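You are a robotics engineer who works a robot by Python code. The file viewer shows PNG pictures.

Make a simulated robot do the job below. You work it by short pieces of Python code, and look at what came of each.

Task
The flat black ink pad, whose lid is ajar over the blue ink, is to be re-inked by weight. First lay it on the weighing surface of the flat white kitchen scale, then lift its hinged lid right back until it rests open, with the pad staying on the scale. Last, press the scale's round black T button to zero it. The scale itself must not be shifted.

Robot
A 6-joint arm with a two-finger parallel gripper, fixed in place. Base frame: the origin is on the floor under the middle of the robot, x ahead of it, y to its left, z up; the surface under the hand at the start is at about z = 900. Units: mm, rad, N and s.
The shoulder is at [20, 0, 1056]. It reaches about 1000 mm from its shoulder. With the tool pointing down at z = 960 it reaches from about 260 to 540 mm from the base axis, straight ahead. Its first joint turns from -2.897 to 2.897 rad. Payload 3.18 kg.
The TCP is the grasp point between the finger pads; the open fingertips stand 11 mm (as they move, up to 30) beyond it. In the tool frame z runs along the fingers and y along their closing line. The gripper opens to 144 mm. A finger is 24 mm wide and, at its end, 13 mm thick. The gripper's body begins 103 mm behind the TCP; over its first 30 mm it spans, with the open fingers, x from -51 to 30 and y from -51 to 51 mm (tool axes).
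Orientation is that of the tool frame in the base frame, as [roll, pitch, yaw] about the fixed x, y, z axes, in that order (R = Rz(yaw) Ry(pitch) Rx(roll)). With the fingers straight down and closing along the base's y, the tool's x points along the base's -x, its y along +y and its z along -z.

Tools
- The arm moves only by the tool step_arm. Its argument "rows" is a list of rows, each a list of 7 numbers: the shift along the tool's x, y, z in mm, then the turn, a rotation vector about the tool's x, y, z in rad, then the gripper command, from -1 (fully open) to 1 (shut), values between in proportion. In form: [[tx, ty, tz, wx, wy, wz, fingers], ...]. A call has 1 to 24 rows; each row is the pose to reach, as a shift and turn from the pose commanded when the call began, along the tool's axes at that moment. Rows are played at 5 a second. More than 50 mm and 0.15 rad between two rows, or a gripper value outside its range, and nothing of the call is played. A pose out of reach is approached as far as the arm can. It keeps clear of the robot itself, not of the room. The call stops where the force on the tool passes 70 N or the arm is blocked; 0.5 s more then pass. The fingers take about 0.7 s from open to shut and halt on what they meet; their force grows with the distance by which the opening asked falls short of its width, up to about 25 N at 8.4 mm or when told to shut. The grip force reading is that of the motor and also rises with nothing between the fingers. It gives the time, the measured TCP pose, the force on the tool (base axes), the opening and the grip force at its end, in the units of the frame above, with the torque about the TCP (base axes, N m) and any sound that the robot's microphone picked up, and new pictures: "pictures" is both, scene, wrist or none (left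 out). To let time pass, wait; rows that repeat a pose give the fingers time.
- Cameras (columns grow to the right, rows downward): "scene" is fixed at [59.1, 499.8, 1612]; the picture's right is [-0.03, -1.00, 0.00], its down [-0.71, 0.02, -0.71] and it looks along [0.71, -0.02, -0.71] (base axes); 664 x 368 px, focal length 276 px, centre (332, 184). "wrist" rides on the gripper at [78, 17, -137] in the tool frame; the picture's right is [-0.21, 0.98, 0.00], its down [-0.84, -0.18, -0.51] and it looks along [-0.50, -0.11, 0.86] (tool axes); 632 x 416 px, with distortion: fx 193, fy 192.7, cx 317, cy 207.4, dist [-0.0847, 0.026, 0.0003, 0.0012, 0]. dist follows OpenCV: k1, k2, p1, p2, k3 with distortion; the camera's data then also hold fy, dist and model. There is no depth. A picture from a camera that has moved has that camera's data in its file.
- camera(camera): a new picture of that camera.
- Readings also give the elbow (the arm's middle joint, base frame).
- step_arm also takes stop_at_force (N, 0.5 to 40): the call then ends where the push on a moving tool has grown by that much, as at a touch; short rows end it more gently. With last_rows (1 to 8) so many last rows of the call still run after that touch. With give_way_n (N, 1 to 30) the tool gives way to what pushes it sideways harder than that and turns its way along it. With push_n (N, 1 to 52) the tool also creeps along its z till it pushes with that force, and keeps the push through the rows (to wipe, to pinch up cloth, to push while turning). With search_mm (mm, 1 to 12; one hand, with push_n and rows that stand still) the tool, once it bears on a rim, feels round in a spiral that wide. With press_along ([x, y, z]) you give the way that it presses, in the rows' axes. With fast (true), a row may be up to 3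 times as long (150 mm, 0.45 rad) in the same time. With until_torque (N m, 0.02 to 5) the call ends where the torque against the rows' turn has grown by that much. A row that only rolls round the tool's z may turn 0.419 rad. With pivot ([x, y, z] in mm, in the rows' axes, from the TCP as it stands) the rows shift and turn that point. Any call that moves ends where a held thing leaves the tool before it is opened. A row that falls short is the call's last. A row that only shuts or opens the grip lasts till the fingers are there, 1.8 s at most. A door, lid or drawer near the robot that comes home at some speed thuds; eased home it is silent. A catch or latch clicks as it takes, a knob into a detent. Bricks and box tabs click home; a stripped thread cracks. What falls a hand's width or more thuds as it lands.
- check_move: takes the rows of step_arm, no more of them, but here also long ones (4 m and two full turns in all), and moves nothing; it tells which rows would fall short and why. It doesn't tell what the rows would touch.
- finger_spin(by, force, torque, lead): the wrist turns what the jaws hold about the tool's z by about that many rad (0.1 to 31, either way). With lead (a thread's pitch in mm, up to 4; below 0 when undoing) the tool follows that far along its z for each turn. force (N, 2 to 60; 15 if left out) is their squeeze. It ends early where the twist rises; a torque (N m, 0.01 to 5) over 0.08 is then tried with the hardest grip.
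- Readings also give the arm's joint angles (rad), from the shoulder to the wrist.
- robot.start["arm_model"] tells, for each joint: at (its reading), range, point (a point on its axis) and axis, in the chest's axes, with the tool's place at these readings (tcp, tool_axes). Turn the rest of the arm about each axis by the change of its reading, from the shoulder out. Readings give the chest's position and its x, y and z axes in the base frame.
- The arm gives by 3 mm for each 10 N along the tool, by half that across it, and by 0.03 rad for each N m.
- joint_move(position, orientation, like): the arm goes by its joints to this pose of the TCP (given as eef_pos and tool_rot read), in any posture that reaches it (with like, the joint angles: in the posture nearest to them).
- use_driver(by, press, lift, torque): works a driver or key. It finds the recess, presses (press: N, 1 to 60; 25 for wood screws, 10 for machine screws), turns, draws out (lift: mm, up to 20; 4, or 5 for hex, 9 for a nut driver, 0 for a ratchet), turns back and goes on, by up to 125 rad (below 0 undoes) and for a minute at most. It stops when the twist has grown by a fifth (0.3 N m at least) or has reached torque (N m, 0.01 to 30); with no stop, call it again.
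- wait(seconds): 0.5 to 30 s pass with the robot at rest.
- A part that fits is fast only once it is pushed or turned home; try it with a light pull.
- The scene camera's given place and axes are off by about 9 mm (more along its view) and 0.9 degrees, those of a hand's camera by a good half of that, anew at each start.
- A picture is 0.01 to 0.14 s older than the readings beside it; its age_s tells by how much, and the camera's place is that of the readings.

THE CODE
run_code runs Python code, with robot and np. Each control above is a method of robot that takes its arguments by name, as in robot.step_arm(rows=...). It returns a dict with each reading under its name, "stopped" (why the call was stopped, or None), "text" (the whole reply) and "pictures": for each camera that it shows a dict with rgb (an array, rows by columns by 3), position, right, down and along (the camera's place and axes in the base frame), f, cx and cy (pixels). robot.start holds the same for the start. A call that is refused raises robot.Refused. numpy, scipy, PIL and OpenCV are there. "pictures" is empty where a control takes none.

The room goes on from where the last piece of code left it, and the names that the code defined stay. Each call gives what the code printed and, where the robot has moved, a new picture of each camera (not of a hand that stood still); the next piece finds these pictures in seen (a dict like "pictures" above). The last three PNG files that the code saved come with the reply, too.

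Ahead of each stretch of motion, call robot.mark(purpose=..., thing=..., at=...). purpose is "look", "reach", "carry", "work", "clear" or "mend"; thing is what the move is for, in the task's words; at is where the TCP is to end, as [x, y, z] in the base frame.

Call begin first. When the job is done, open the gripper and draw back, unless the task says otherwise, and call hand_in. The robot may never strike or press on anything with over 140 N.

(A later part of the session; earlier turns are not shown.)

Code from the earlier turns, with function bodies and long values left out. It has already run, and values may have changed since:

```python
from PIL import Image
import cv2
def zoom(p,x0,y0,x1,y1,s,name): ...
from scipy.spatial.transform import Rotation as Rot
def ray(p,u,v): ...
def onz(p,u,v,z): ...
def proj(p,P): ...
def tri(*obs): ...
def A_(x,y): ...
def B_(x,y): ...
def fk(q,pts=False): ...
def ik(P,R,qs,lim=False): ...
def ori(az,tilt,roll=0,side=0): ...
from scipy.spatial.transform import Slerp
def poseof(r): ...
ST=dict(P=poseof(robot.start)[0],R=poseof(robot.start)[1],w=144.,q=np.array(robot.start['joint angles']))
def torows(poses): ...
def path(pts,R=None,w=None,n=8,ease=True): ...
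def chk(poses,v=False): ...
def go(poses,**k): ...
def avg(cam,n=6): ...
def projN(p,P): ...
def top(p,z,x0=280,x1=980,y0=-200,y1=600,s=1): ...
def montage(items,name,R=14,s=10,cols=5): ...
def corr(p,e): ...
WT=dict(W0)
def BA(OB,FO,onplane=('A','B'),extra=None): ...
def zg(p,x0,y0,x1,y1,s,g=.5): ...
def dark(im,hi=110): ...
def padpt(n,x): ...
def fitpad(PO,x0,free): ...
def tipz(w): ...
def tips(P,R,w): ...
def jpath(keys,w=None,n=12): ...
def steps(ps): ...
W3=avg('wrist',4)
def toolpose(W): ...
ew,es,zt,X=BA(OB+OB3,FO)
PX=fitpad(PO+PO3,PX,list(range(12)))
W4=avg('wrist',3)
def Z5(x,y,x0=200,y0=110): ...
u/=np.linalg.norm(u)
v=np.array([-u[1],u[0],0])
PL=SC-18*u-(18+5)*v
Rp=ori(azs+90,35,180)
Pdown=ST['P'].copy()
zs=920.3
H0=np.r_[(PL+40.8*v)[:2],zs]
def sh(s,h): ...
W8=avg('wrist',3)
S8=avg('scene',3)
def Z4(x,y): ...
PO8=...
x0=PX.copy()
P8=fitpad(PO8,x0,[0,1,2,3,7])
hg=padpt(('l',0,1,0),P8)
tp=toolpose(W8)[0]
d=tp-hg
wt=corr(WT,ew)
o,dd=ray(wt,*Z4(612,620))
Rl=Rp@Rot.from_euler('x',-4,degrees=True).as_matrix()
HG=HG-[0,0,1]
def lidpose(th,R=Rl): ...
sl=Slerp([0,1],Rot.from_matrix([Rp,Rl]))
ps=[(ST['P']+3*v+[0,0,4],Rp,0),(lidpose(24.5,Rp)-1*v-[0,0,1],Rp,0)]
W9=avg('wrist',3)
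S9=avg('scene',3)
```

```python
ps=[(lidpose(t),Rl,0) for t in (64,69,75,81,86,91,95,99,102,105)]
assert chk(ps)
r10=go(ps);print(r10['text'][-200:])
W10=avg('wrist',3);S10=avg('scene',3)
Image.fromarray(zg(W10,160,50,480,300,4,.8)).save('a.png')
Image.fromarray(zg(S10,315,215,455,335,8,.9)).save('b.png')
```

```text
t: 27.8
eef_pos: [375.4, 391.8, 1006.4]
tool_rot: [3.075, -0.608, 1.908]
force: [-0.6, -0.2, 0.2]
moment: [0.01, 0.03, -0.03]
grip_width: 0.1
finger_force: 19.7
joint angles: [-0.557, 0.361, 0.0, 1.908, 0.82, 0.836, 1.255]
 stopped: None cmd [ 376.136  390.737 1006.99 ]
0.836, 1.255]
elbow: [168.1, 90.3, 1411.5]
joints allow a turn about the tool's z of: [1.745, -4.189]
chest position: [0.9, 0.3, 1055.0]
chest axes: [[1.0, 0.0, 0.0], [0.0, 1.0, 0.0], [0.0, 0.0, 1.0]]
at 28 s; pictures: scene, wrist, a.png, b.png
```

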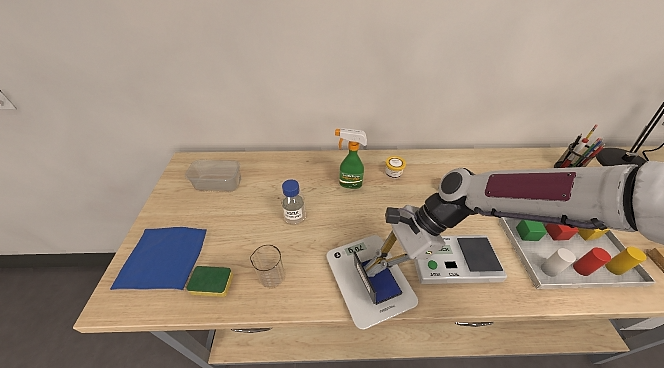

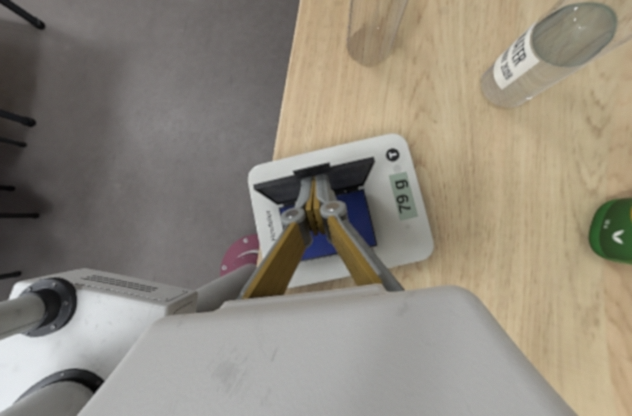

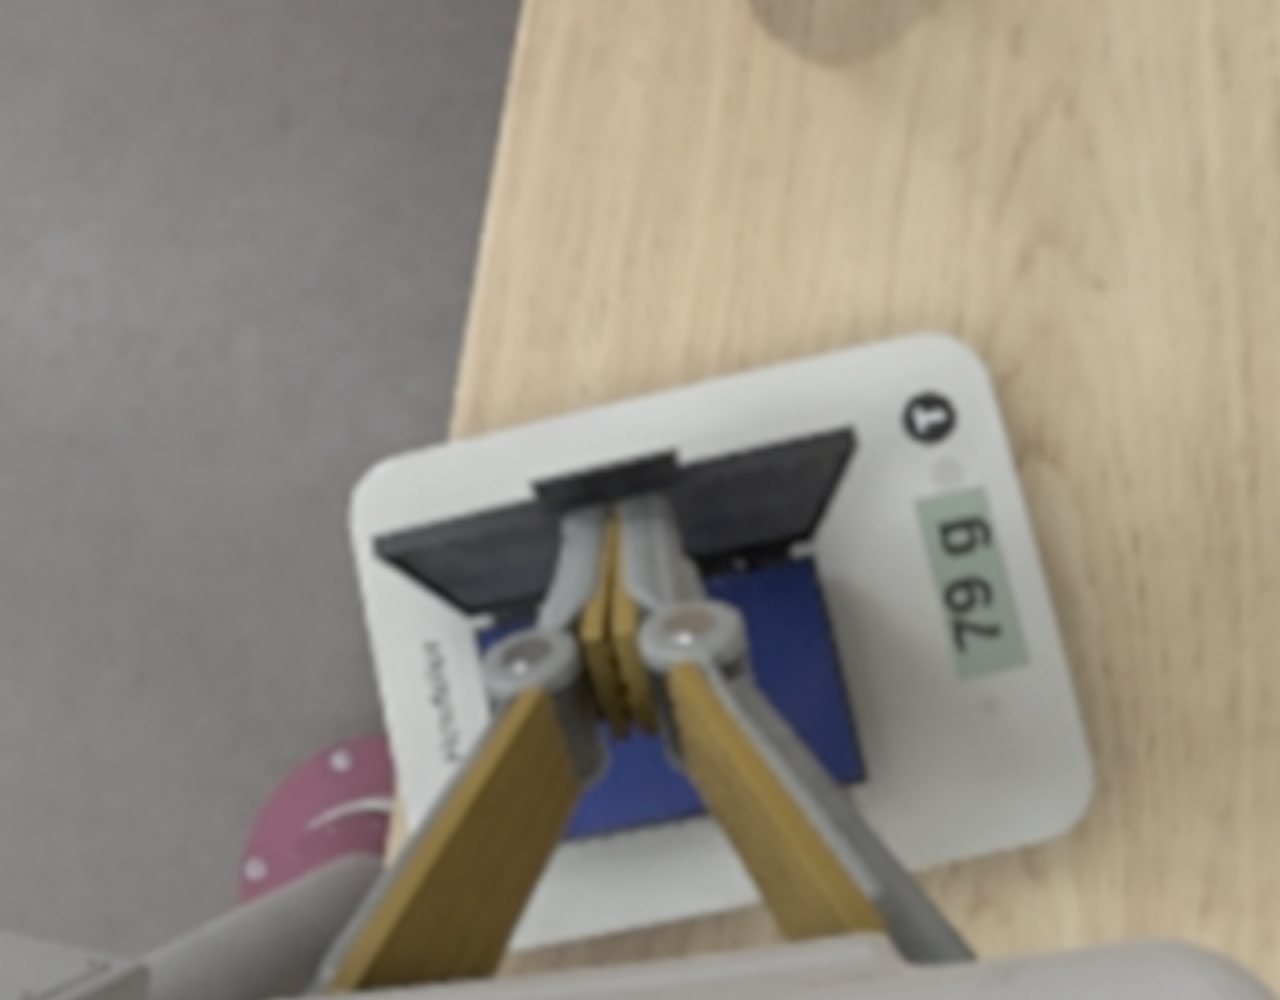

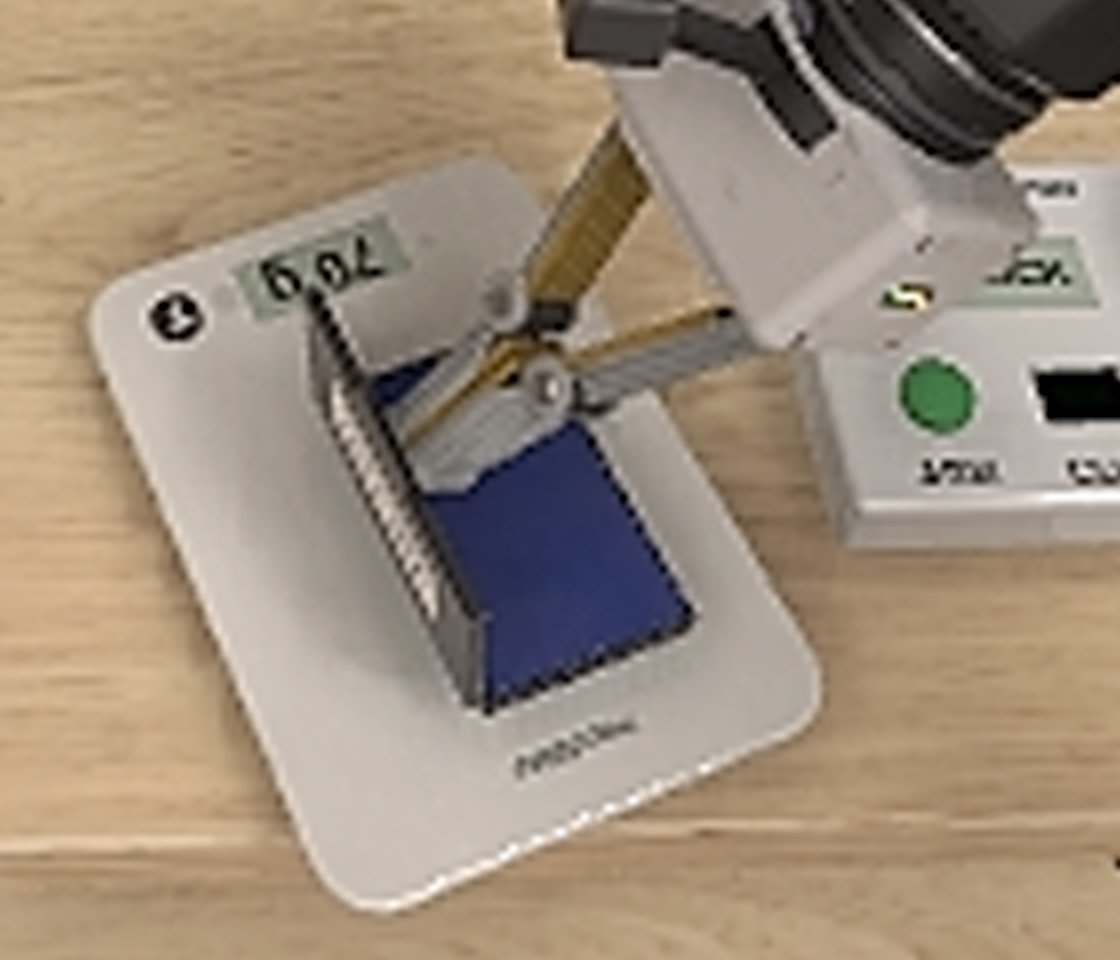

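```python
ps=[(lidpose(t),Rl,0) for t in (109,114,119,122)]
assert chk(ps)
r11=go(ps)
W11=avg('wrist',3);S11=avg('scene',3)
Image.fromarray(zg(W11,160,70,480,320,4,.8)).save('a.png')
Image.fromarray(zg(S11,315,215,455,335,8,.9)).save('b.png')
```

```text
t: 29.0
eef_pos: [367.7, 406.2, 999.7]
tool_rot: [3.075, -0.608, 1.908]
force: [0.3, 0.8, 0.6]
moment: [-0.02, 0.0, 0.01]
grip_width: 0.1
finger_force: 19.7
joint angles: [-0.592, 0.377, 0.0, 1.906, 0.838, 0.806, 1.262]
 stopped: None cmd [ 370.826  405.825 1000.036]
at 29 s; pictures: scene, wrist, a.png, b.png
```

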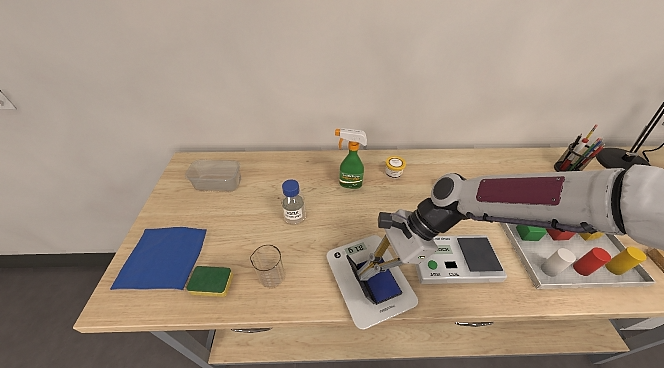

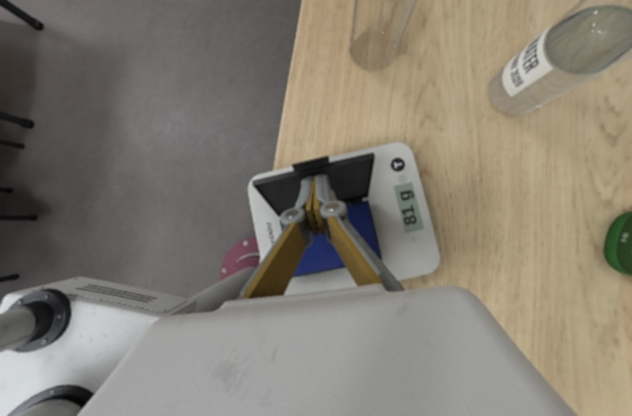

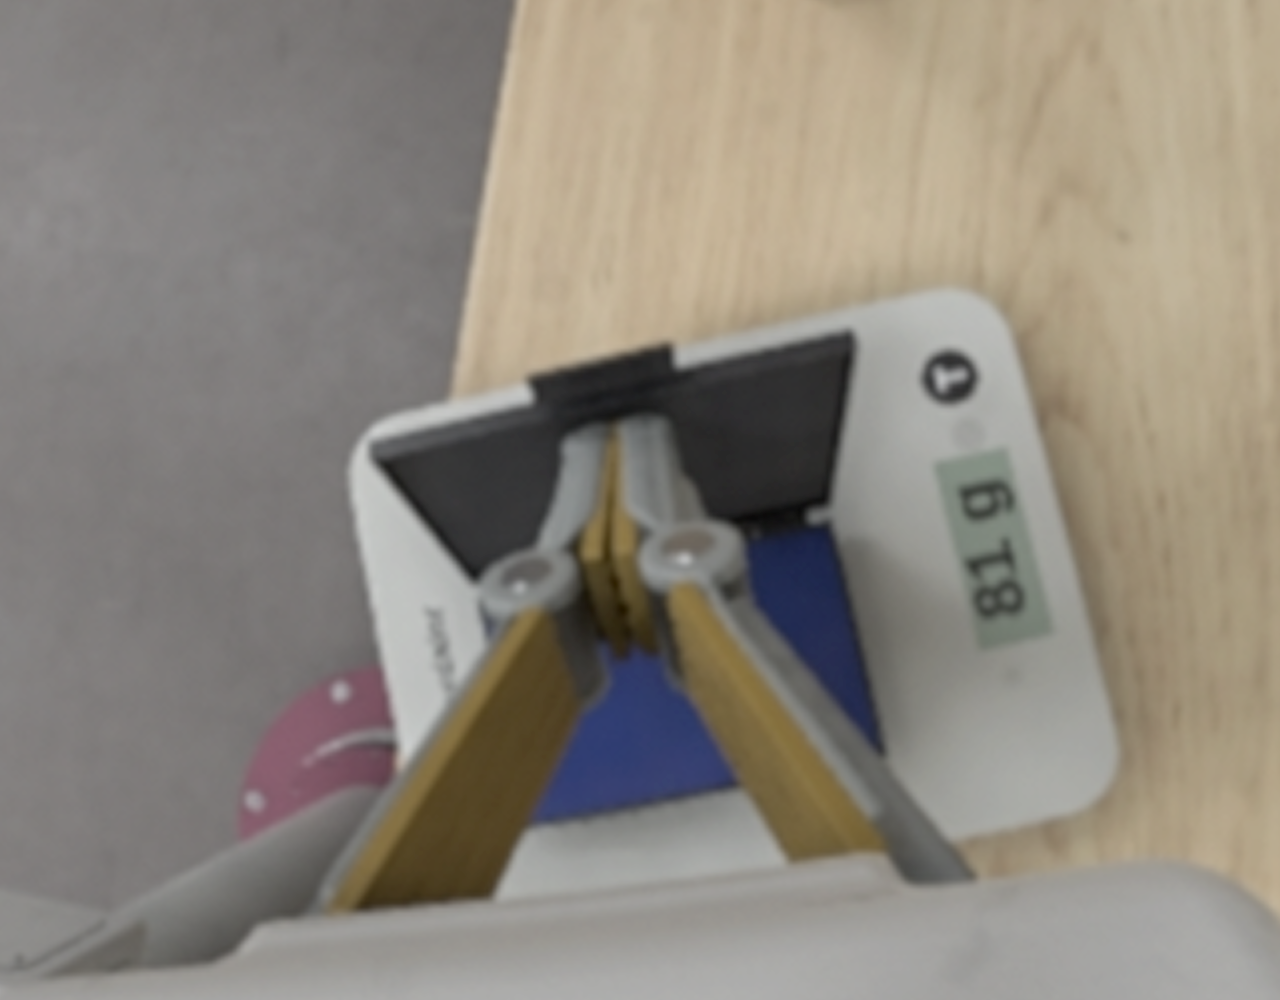

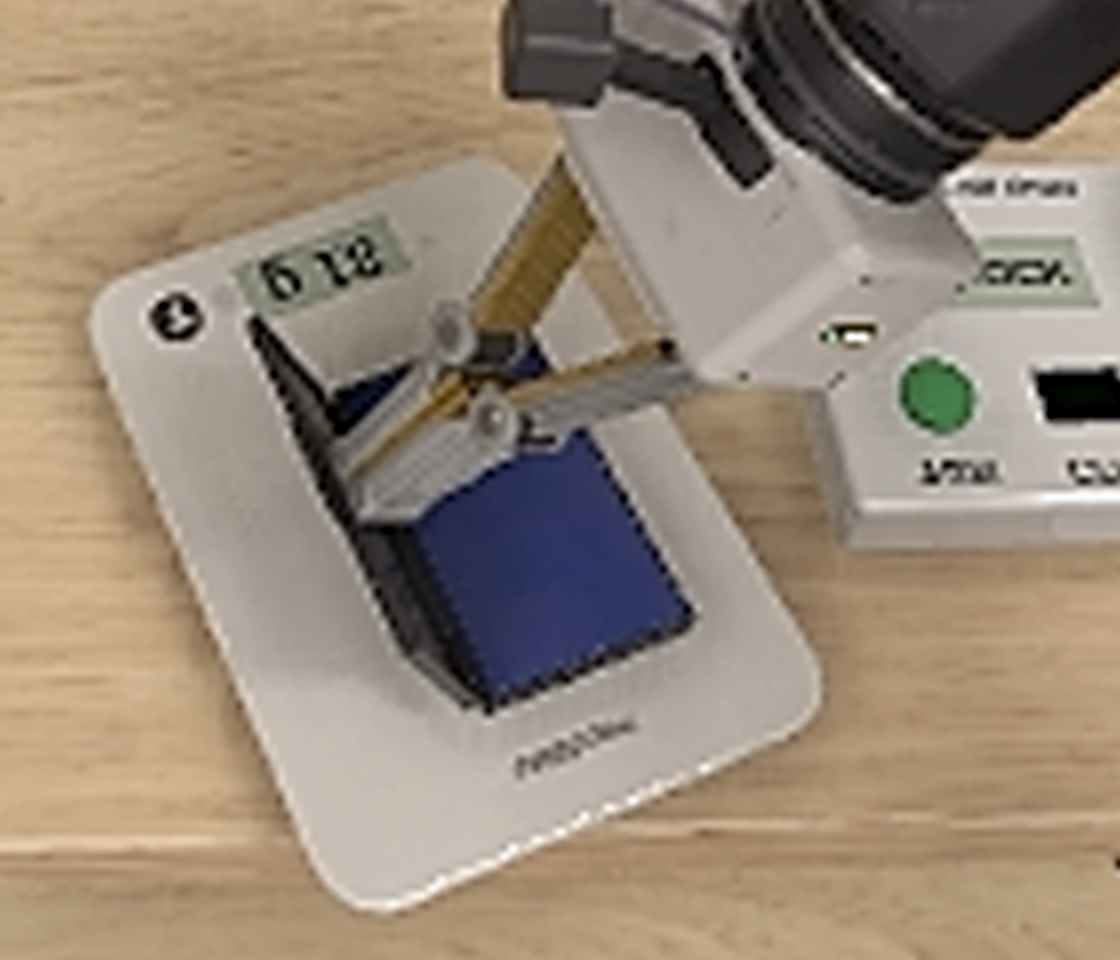

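```python
def lidpose2(th,R=Rl):
    if th<=125: return lidpose(th,R)
    t=np.radians(th);e=-v*np.cos(t)+np.array([0,0,np.sin(t)])
    return HG+np.interp(th,[125,140,155,180],[35,42,49,53])*e-R@np.array([-12,0,28])
ps=[(lidpose2(t),Rl,0) for t in (125,129,133,137,141)]
assert chk(ps)
robot.mark(purpose='work',thing="ink pad's hinged lid",at=list(ps[-1][0]))
r12=go(ps)
W12=avg('wrist',3);S12=avg('scene',3)
Image.fromarray(zg(W12,160,70,480,320,4,.8)).save('a.png')
Image.fromarray(zg(S12,315,215,455,335,8,.9)).save('b.png')
```

```text
t: 30.4
eef_pos: [361.9, 424.6, 989.9]
tool_rot: [3.074, -0.609, 1.91]
force: [-0.8, 0.3, -0.5]
moment: [0.03, -0.01, 0.0]
grip_width: 0.1
finger_force: 19.8
joint angles: [-0.634, 0.403, 0.0, 1.895, 0.855, 0.773, 1.276]
 stopped: None cmd [363.723 426.009 990.492]
at 30 s; pictures: scene, wrist, a.png, b.png
```

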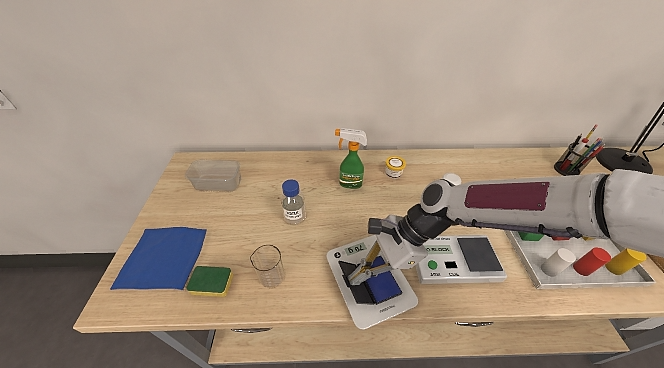

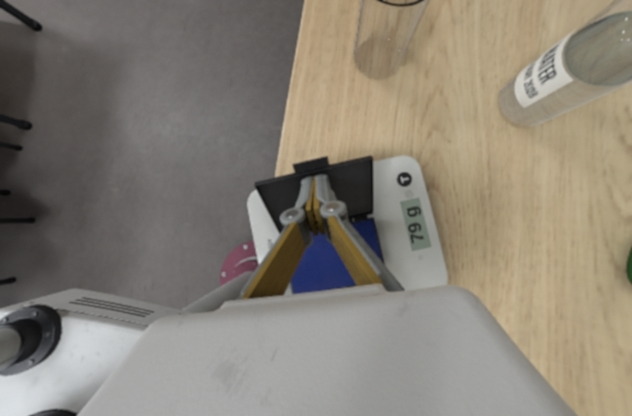

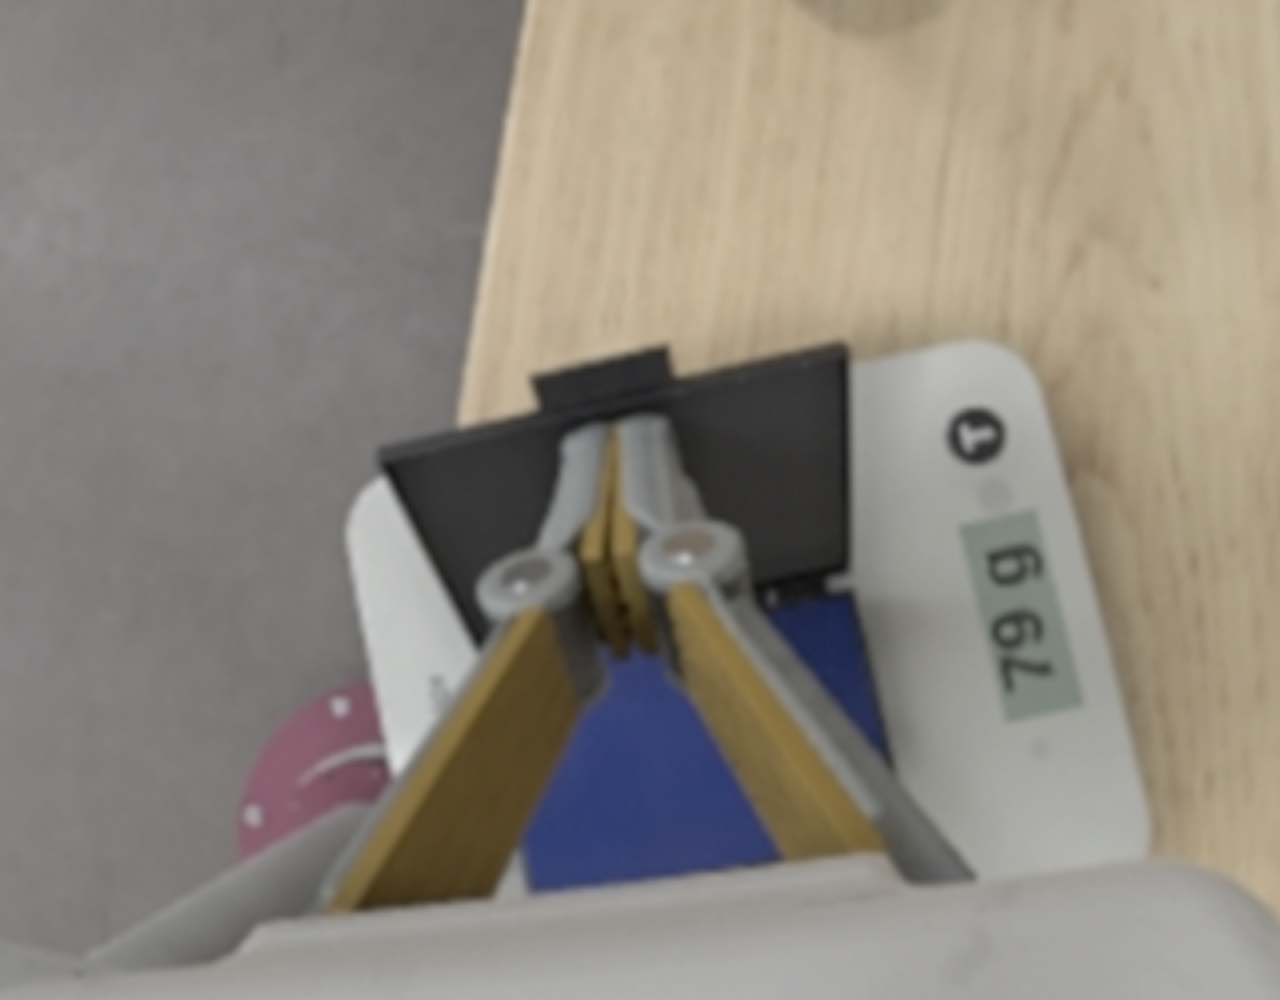

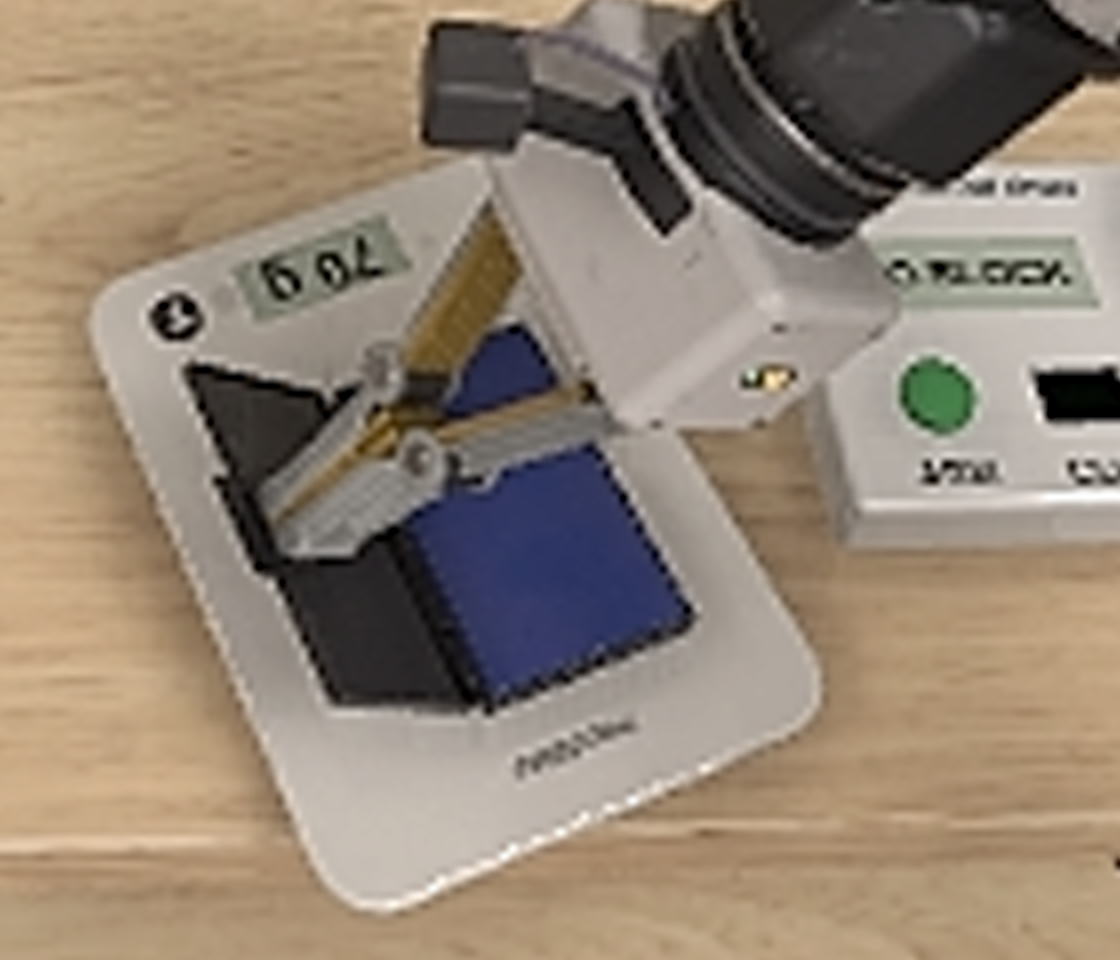

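```python
ps=[(lidpose2(t),Rl,0) for t in (145,150,155,160,164,167)]
assert chk(ps)
robot.mark(purpose='work',thing="ink pad's hinged lid",at=list(ps[-1][0]))
r13=go(ps)
W13=avg('wrist',3);S13=avg('scene',3)
Image.fromarray(zg(W13,160,70,480,320,4,.8)).save('a.png')
Image.fromarray(zg(S13,315,215,455,335,8,.9)).save('b.png')
```

```text
t: 32.0
eef_pos: [356.0, 441.1, 974.7]
tool_rot: [3.075, -0.608, 1.909]
force: [0.1, -0.2, 0.1]
moment: [0.0, 0.02, -0.02]
grip_width: 0.1
finger_force: 20.1
joint angles: [-0.67, 0.438, 0.0, 1.895, 0.89, 0.731, 1.264]
 stopped: None cmd [358.209 441.679 975.221]
at 32 s; pictures: scene, wrist, a.png, b.png
```

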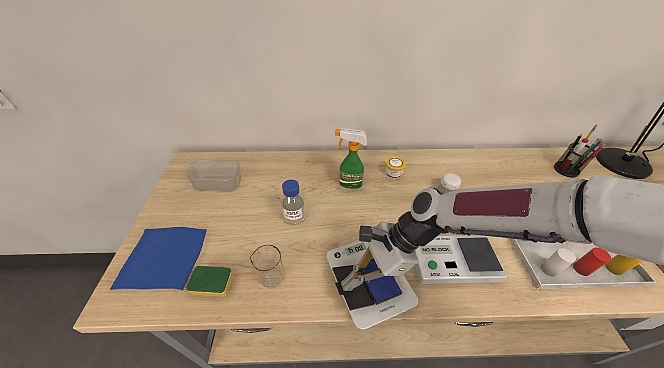

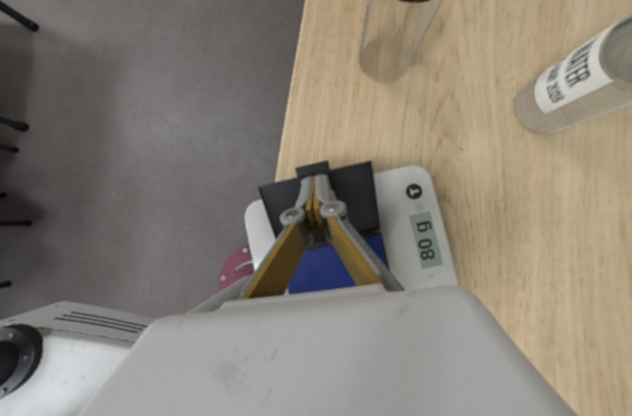

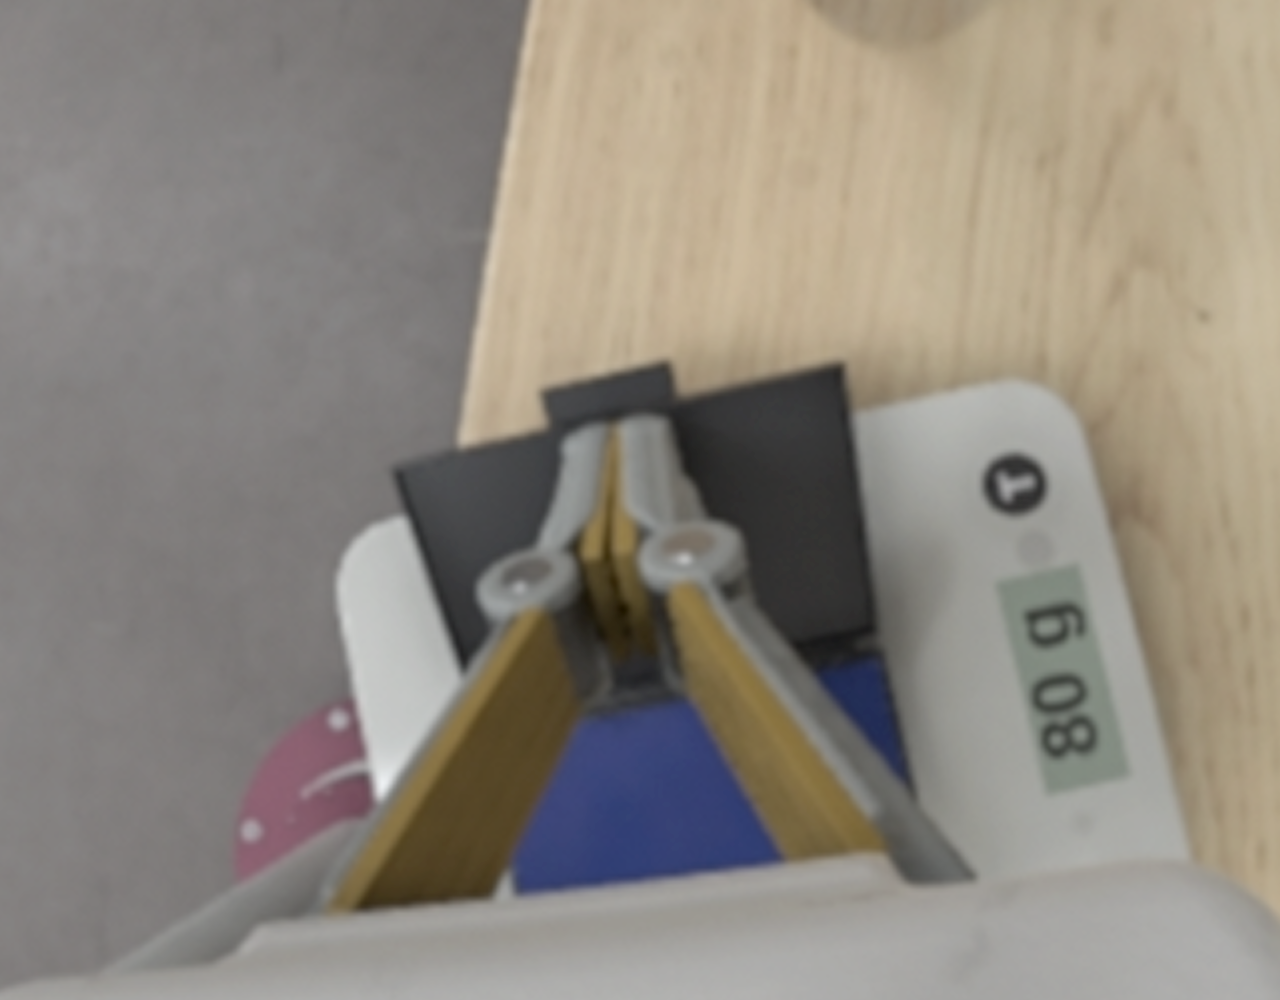

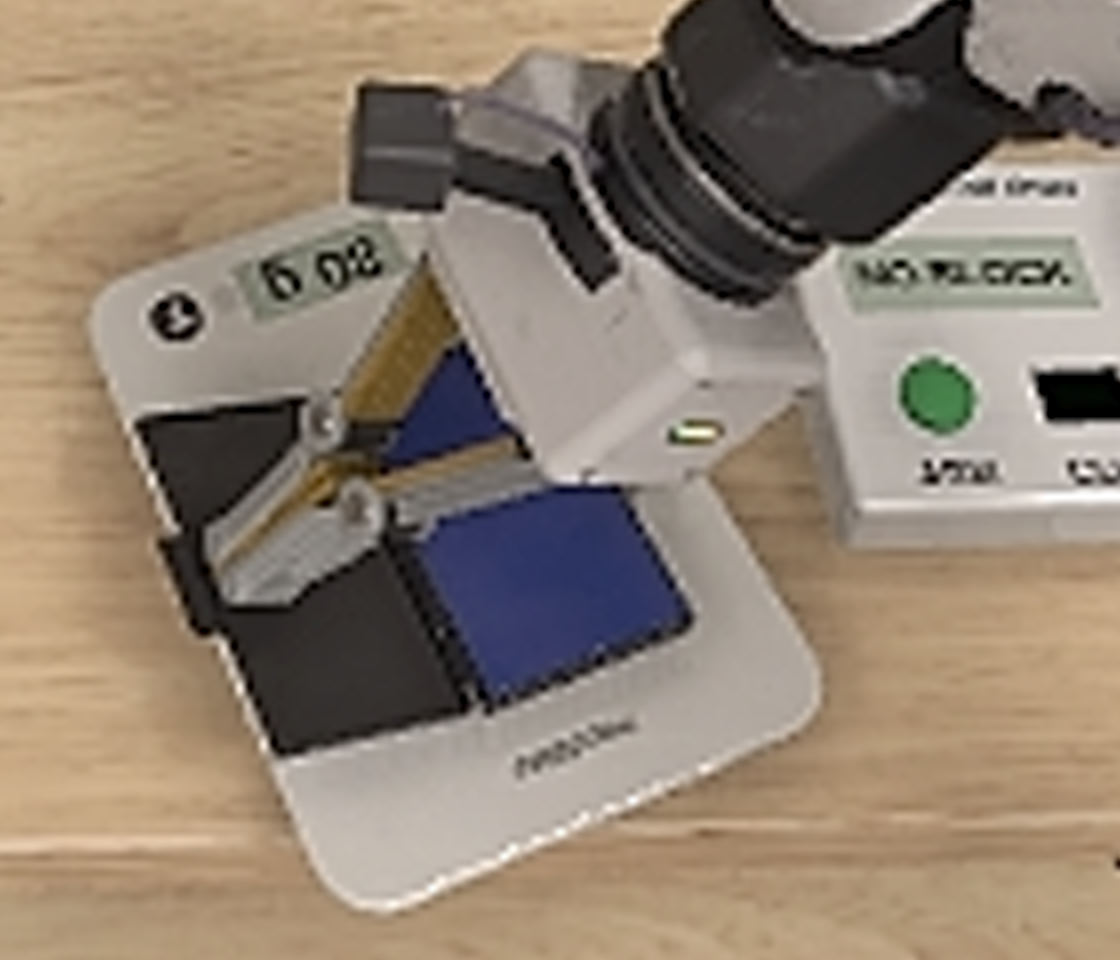

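```python
def Z7(x,y): return 160+x/4,70+y/4
def Z8(x,y): return 315+x/8,215+y/8
def lidang(W,S,pw,psn):
    for a_,b_ in zip(pw,psn):
        P,e=tri((corr(W,ew),*Z7(*a_)),(corr(S,es),*Z8(*b_)));d=P-hg;print(P,e,'s,h',round(d@v,1),round(d[2],1),'ang',round(np.degrees(np.arctan2(d[2],-d@v)),1))
lidang(W13,S13,[(390,470),(845,362)],[(277,757),(133,417)])
ps=[(lidpose2(t),Rl,0) for t in (170,173,176,179,181,183)]
assert chk(ps)
robot.mark(purpose='work',thing="ink pad's hinged lid",at=list(ps[-1][0]))
r14=go(ps,stop_at_force=2.5)
W14=avg('wrist',3);S14=avg('scene',3)
Image.fromarray(zg(W14,160,70,480,320,4,.8)).save('a.png')
Image.fromarray(zg(S14,315,215,455,335,8,.9)).save('b.png')
```

```text
[298.6 450.4 961.1] [1.8, 1.8] s,h 71.3 28.0 ang 158.6
[401.7 487.8 960.1] [1.7, 1.7] s,h 72.4 27.0 ang 159.6
t: 33.7
eef_pos: [354.3, 444.9, 960.1]
tool_rot: [3.076, -0.611, 1.91]
force: [-0.6, -0.1, 0.8]
moment: [0.0, 0.03, 0.01]
grip_width: 0.1
finger_force: 19.5
joint angles: [-0.675, 0.461, 0.0, 1.908, 0.923, 0.705, 1.223]
 stopped: None cmd [357.109 444.804 960.993]
at 34 s; pictures: scene, wrist, a.png, b.png
```

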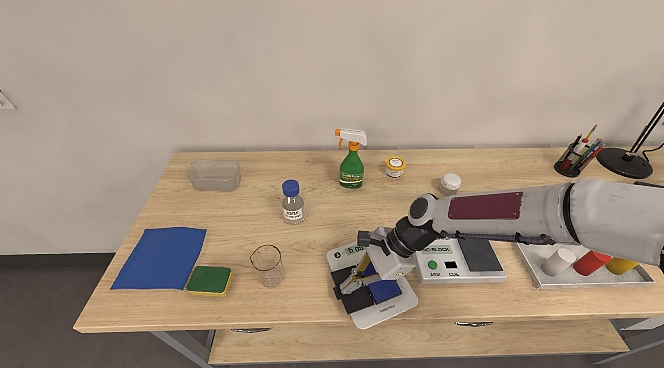

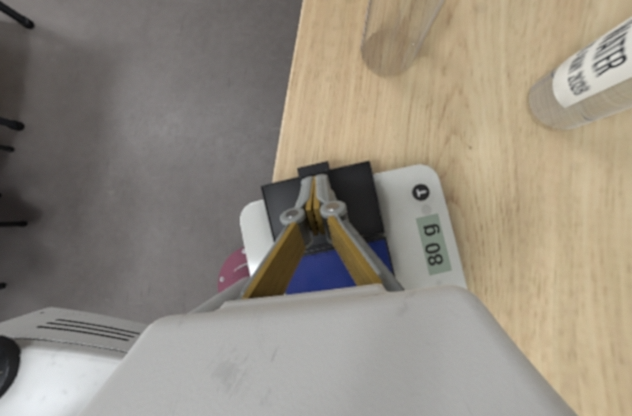

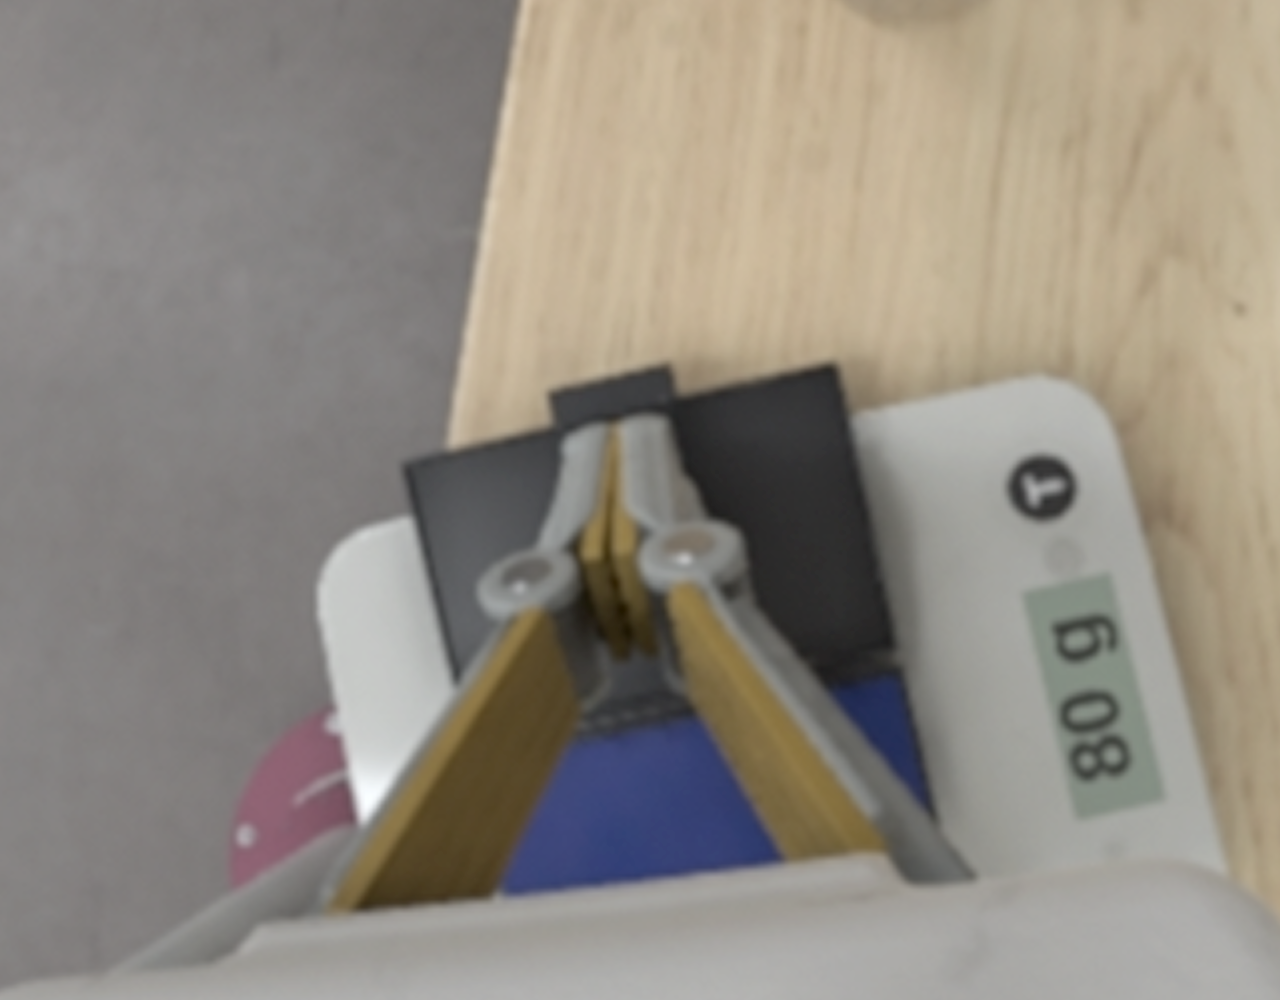

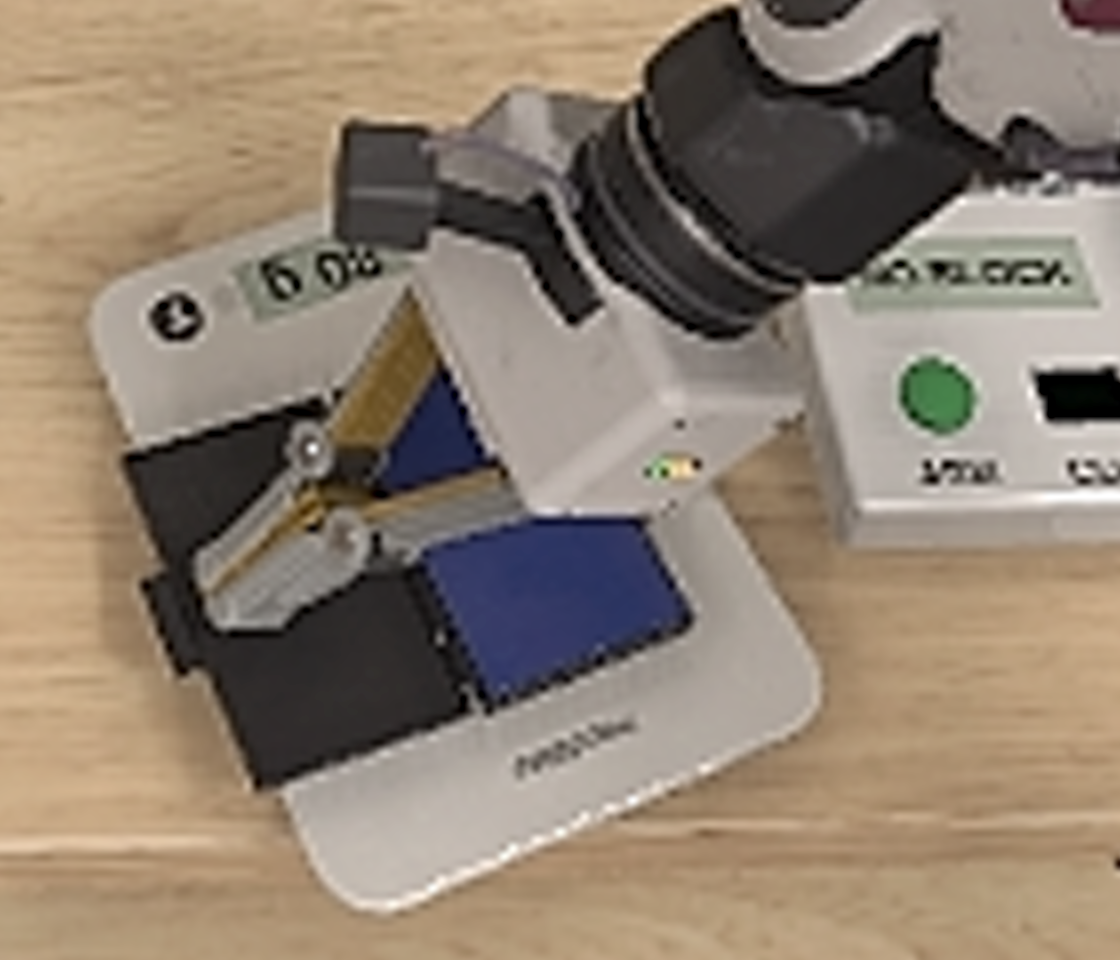

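```python
lidang(W14,S14,[(402,465),(836,362)],[(258,793),(120,457)])
def blob(p,P,rad=14):
    u0,v0=proj(corr(p,ew if 'dist' in p else es),P);x0,y0=int(u0)-rad,int(v0)-rad
    g=zg(p,x0,y0,x0+2*rad,y0+2*rad,8,1).mean(2);m=(g<(np.median(g)+g.min())/2).astype(np.uint8)
    cs,_=cv2.findContours(m,cv2.RETR_EXTERNAL,cv2.CHAIN_APPROX_NONE);c=max(cs,key=cv2.contourArea);(cx,cy),ax,_=cv2.fitEllipse(cv2.convexHull(c));return x0+cx/8,y0+cy/8,np.array(ax)/8
obs=[]
for n in ('W6','W7','W8','W9','W10','W11','W12','W13','W14'):
    p=globals()[n];x,y,ax=blob(p,X['TB']);pc=corr(p,ew);obs.append((pc,x,y));print(n,round(x,1),round(y,1),ax,onz(pc,x,y,921))
print(tri(*obs));print(tri(*obs,(corr(W3,ew),105.1,113)))
Image.fromarray(np.hstack([top(corr(W14,ew),921,420,520,420,520,6),top(corr(W8,ew),921,420,520,420,520,6)])).save('a.png')
Image.fromarray(zg(W4,25,70,115,160,10,1.2)).save('b.png')
```

```text
[296. 455. 941.] [1.8, 1.8] s,h 76.5 7.9 ang 174.1
[397.8 491.8 940.8] [2.0, 2.0] s,h 77.4 7.7 ang 174.3
W6 406.2 112.5 [15.854 17.078] [456.472 469.33  921.   ]
W7 409.4 108.1 [16.853 18.056] [457.225 469.471 921.   ]
W8 394.1 69.6 [15.104 16.438] [458.023 470.12  921.   ]
W9 384.5 120.5 [12.414 12.975] [458.195 470.201 921.   ]
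W10 392.2 154.5 [12.577 13.131] [458.082 470.272 921.   ]
W11 397.3 164.3 [13.072 13.603] [457.02 469.07 921.  ]
W12 404.0 179.0 [13.949 14.248] [457.113 470.538 921.   ]
W13 413.6 191.1 [14.941 15.765] [457.254 471.255 921.   ]
W14 420.4 192.0 [16.127 16.819] [455.869 470.322 921.   ]
(array([457.9, 471. , 918.8]), [0.9, 0.2, 0.8, 0.8, 0.7, 1.2, 0.1, 0.7, 1.0])
(array([458.4, 471.7, 917.9]), [1.1, 0.3, 0.9, 0.5, 0.6, 1.5, 0.3, 0.3, 1.2, 2.3])
at 34 s; pictures: a.png, b.png
```

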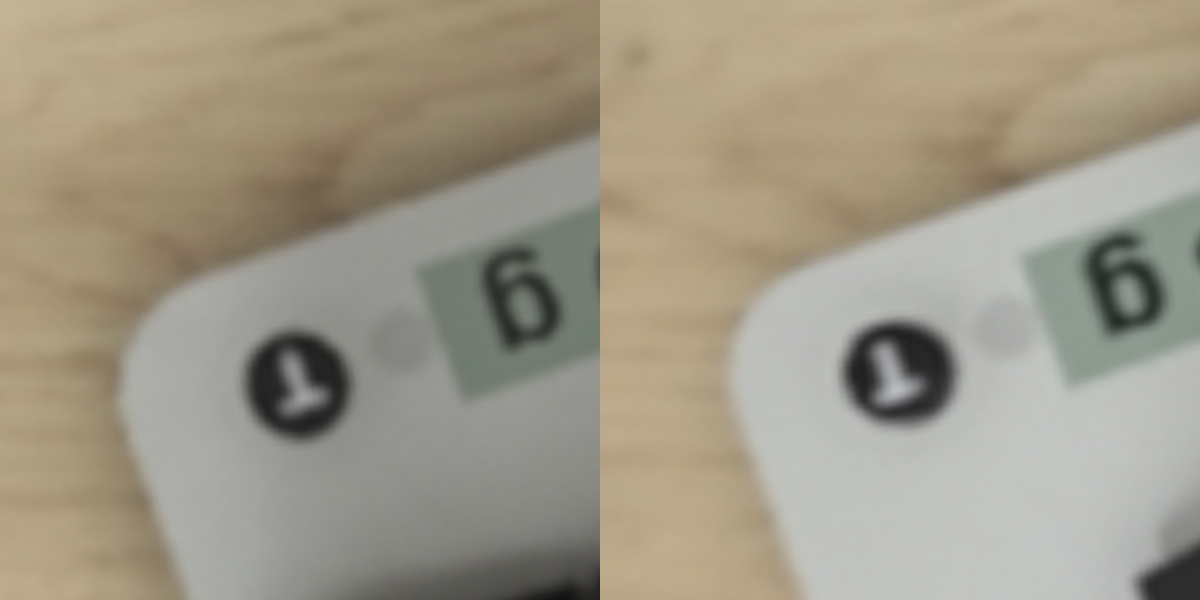

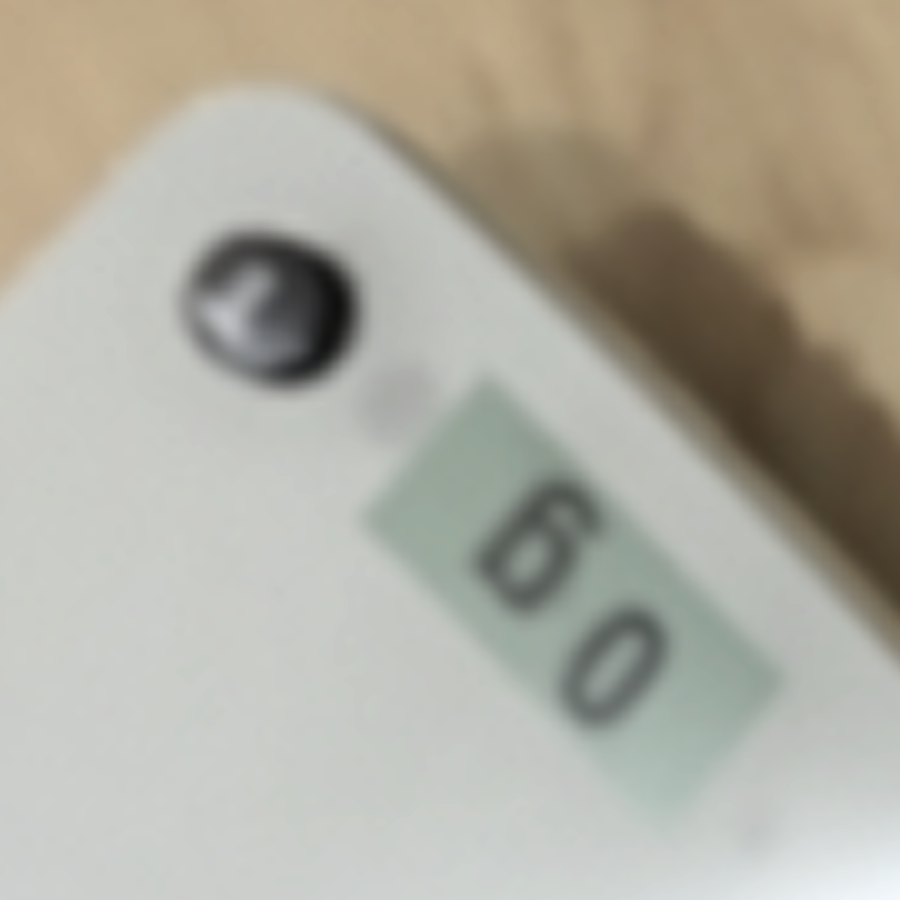

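```python
P=ST['P'].copy()
ps=[(P-[0,0,d],Rl,0) for d in (2,4,5.5)]
r15=go(ps,stop_at_force=2.5)
W15=avg('wrist',3);S15=avg('scene',3)
Image.fromarray(zg(W15,160,70,480,320,4,.8)).save('a.png')
Image.fromarray(zg(S15,315,215,455,335,8,.9)).save('b.png')
```

```text
t: 34.9
eef_pos: [356.0, 446.0, 954.3]
tool_rot: [3.074, -0.61, 1.91]
force: [-0.6, -0.5, 0.3]
moment: [-0.01, 0.0, 0.0]
grip_width: 0.1
finger_force: 20.0
joint angles: [-0.677, 0.471, 0.0, 1.908, 0.934, 0.698, 1.211]
 stopped: None cmd [357.109 444.804 955.493]
at 35 s; pictures: scene, wrist, a.png, b.png
```

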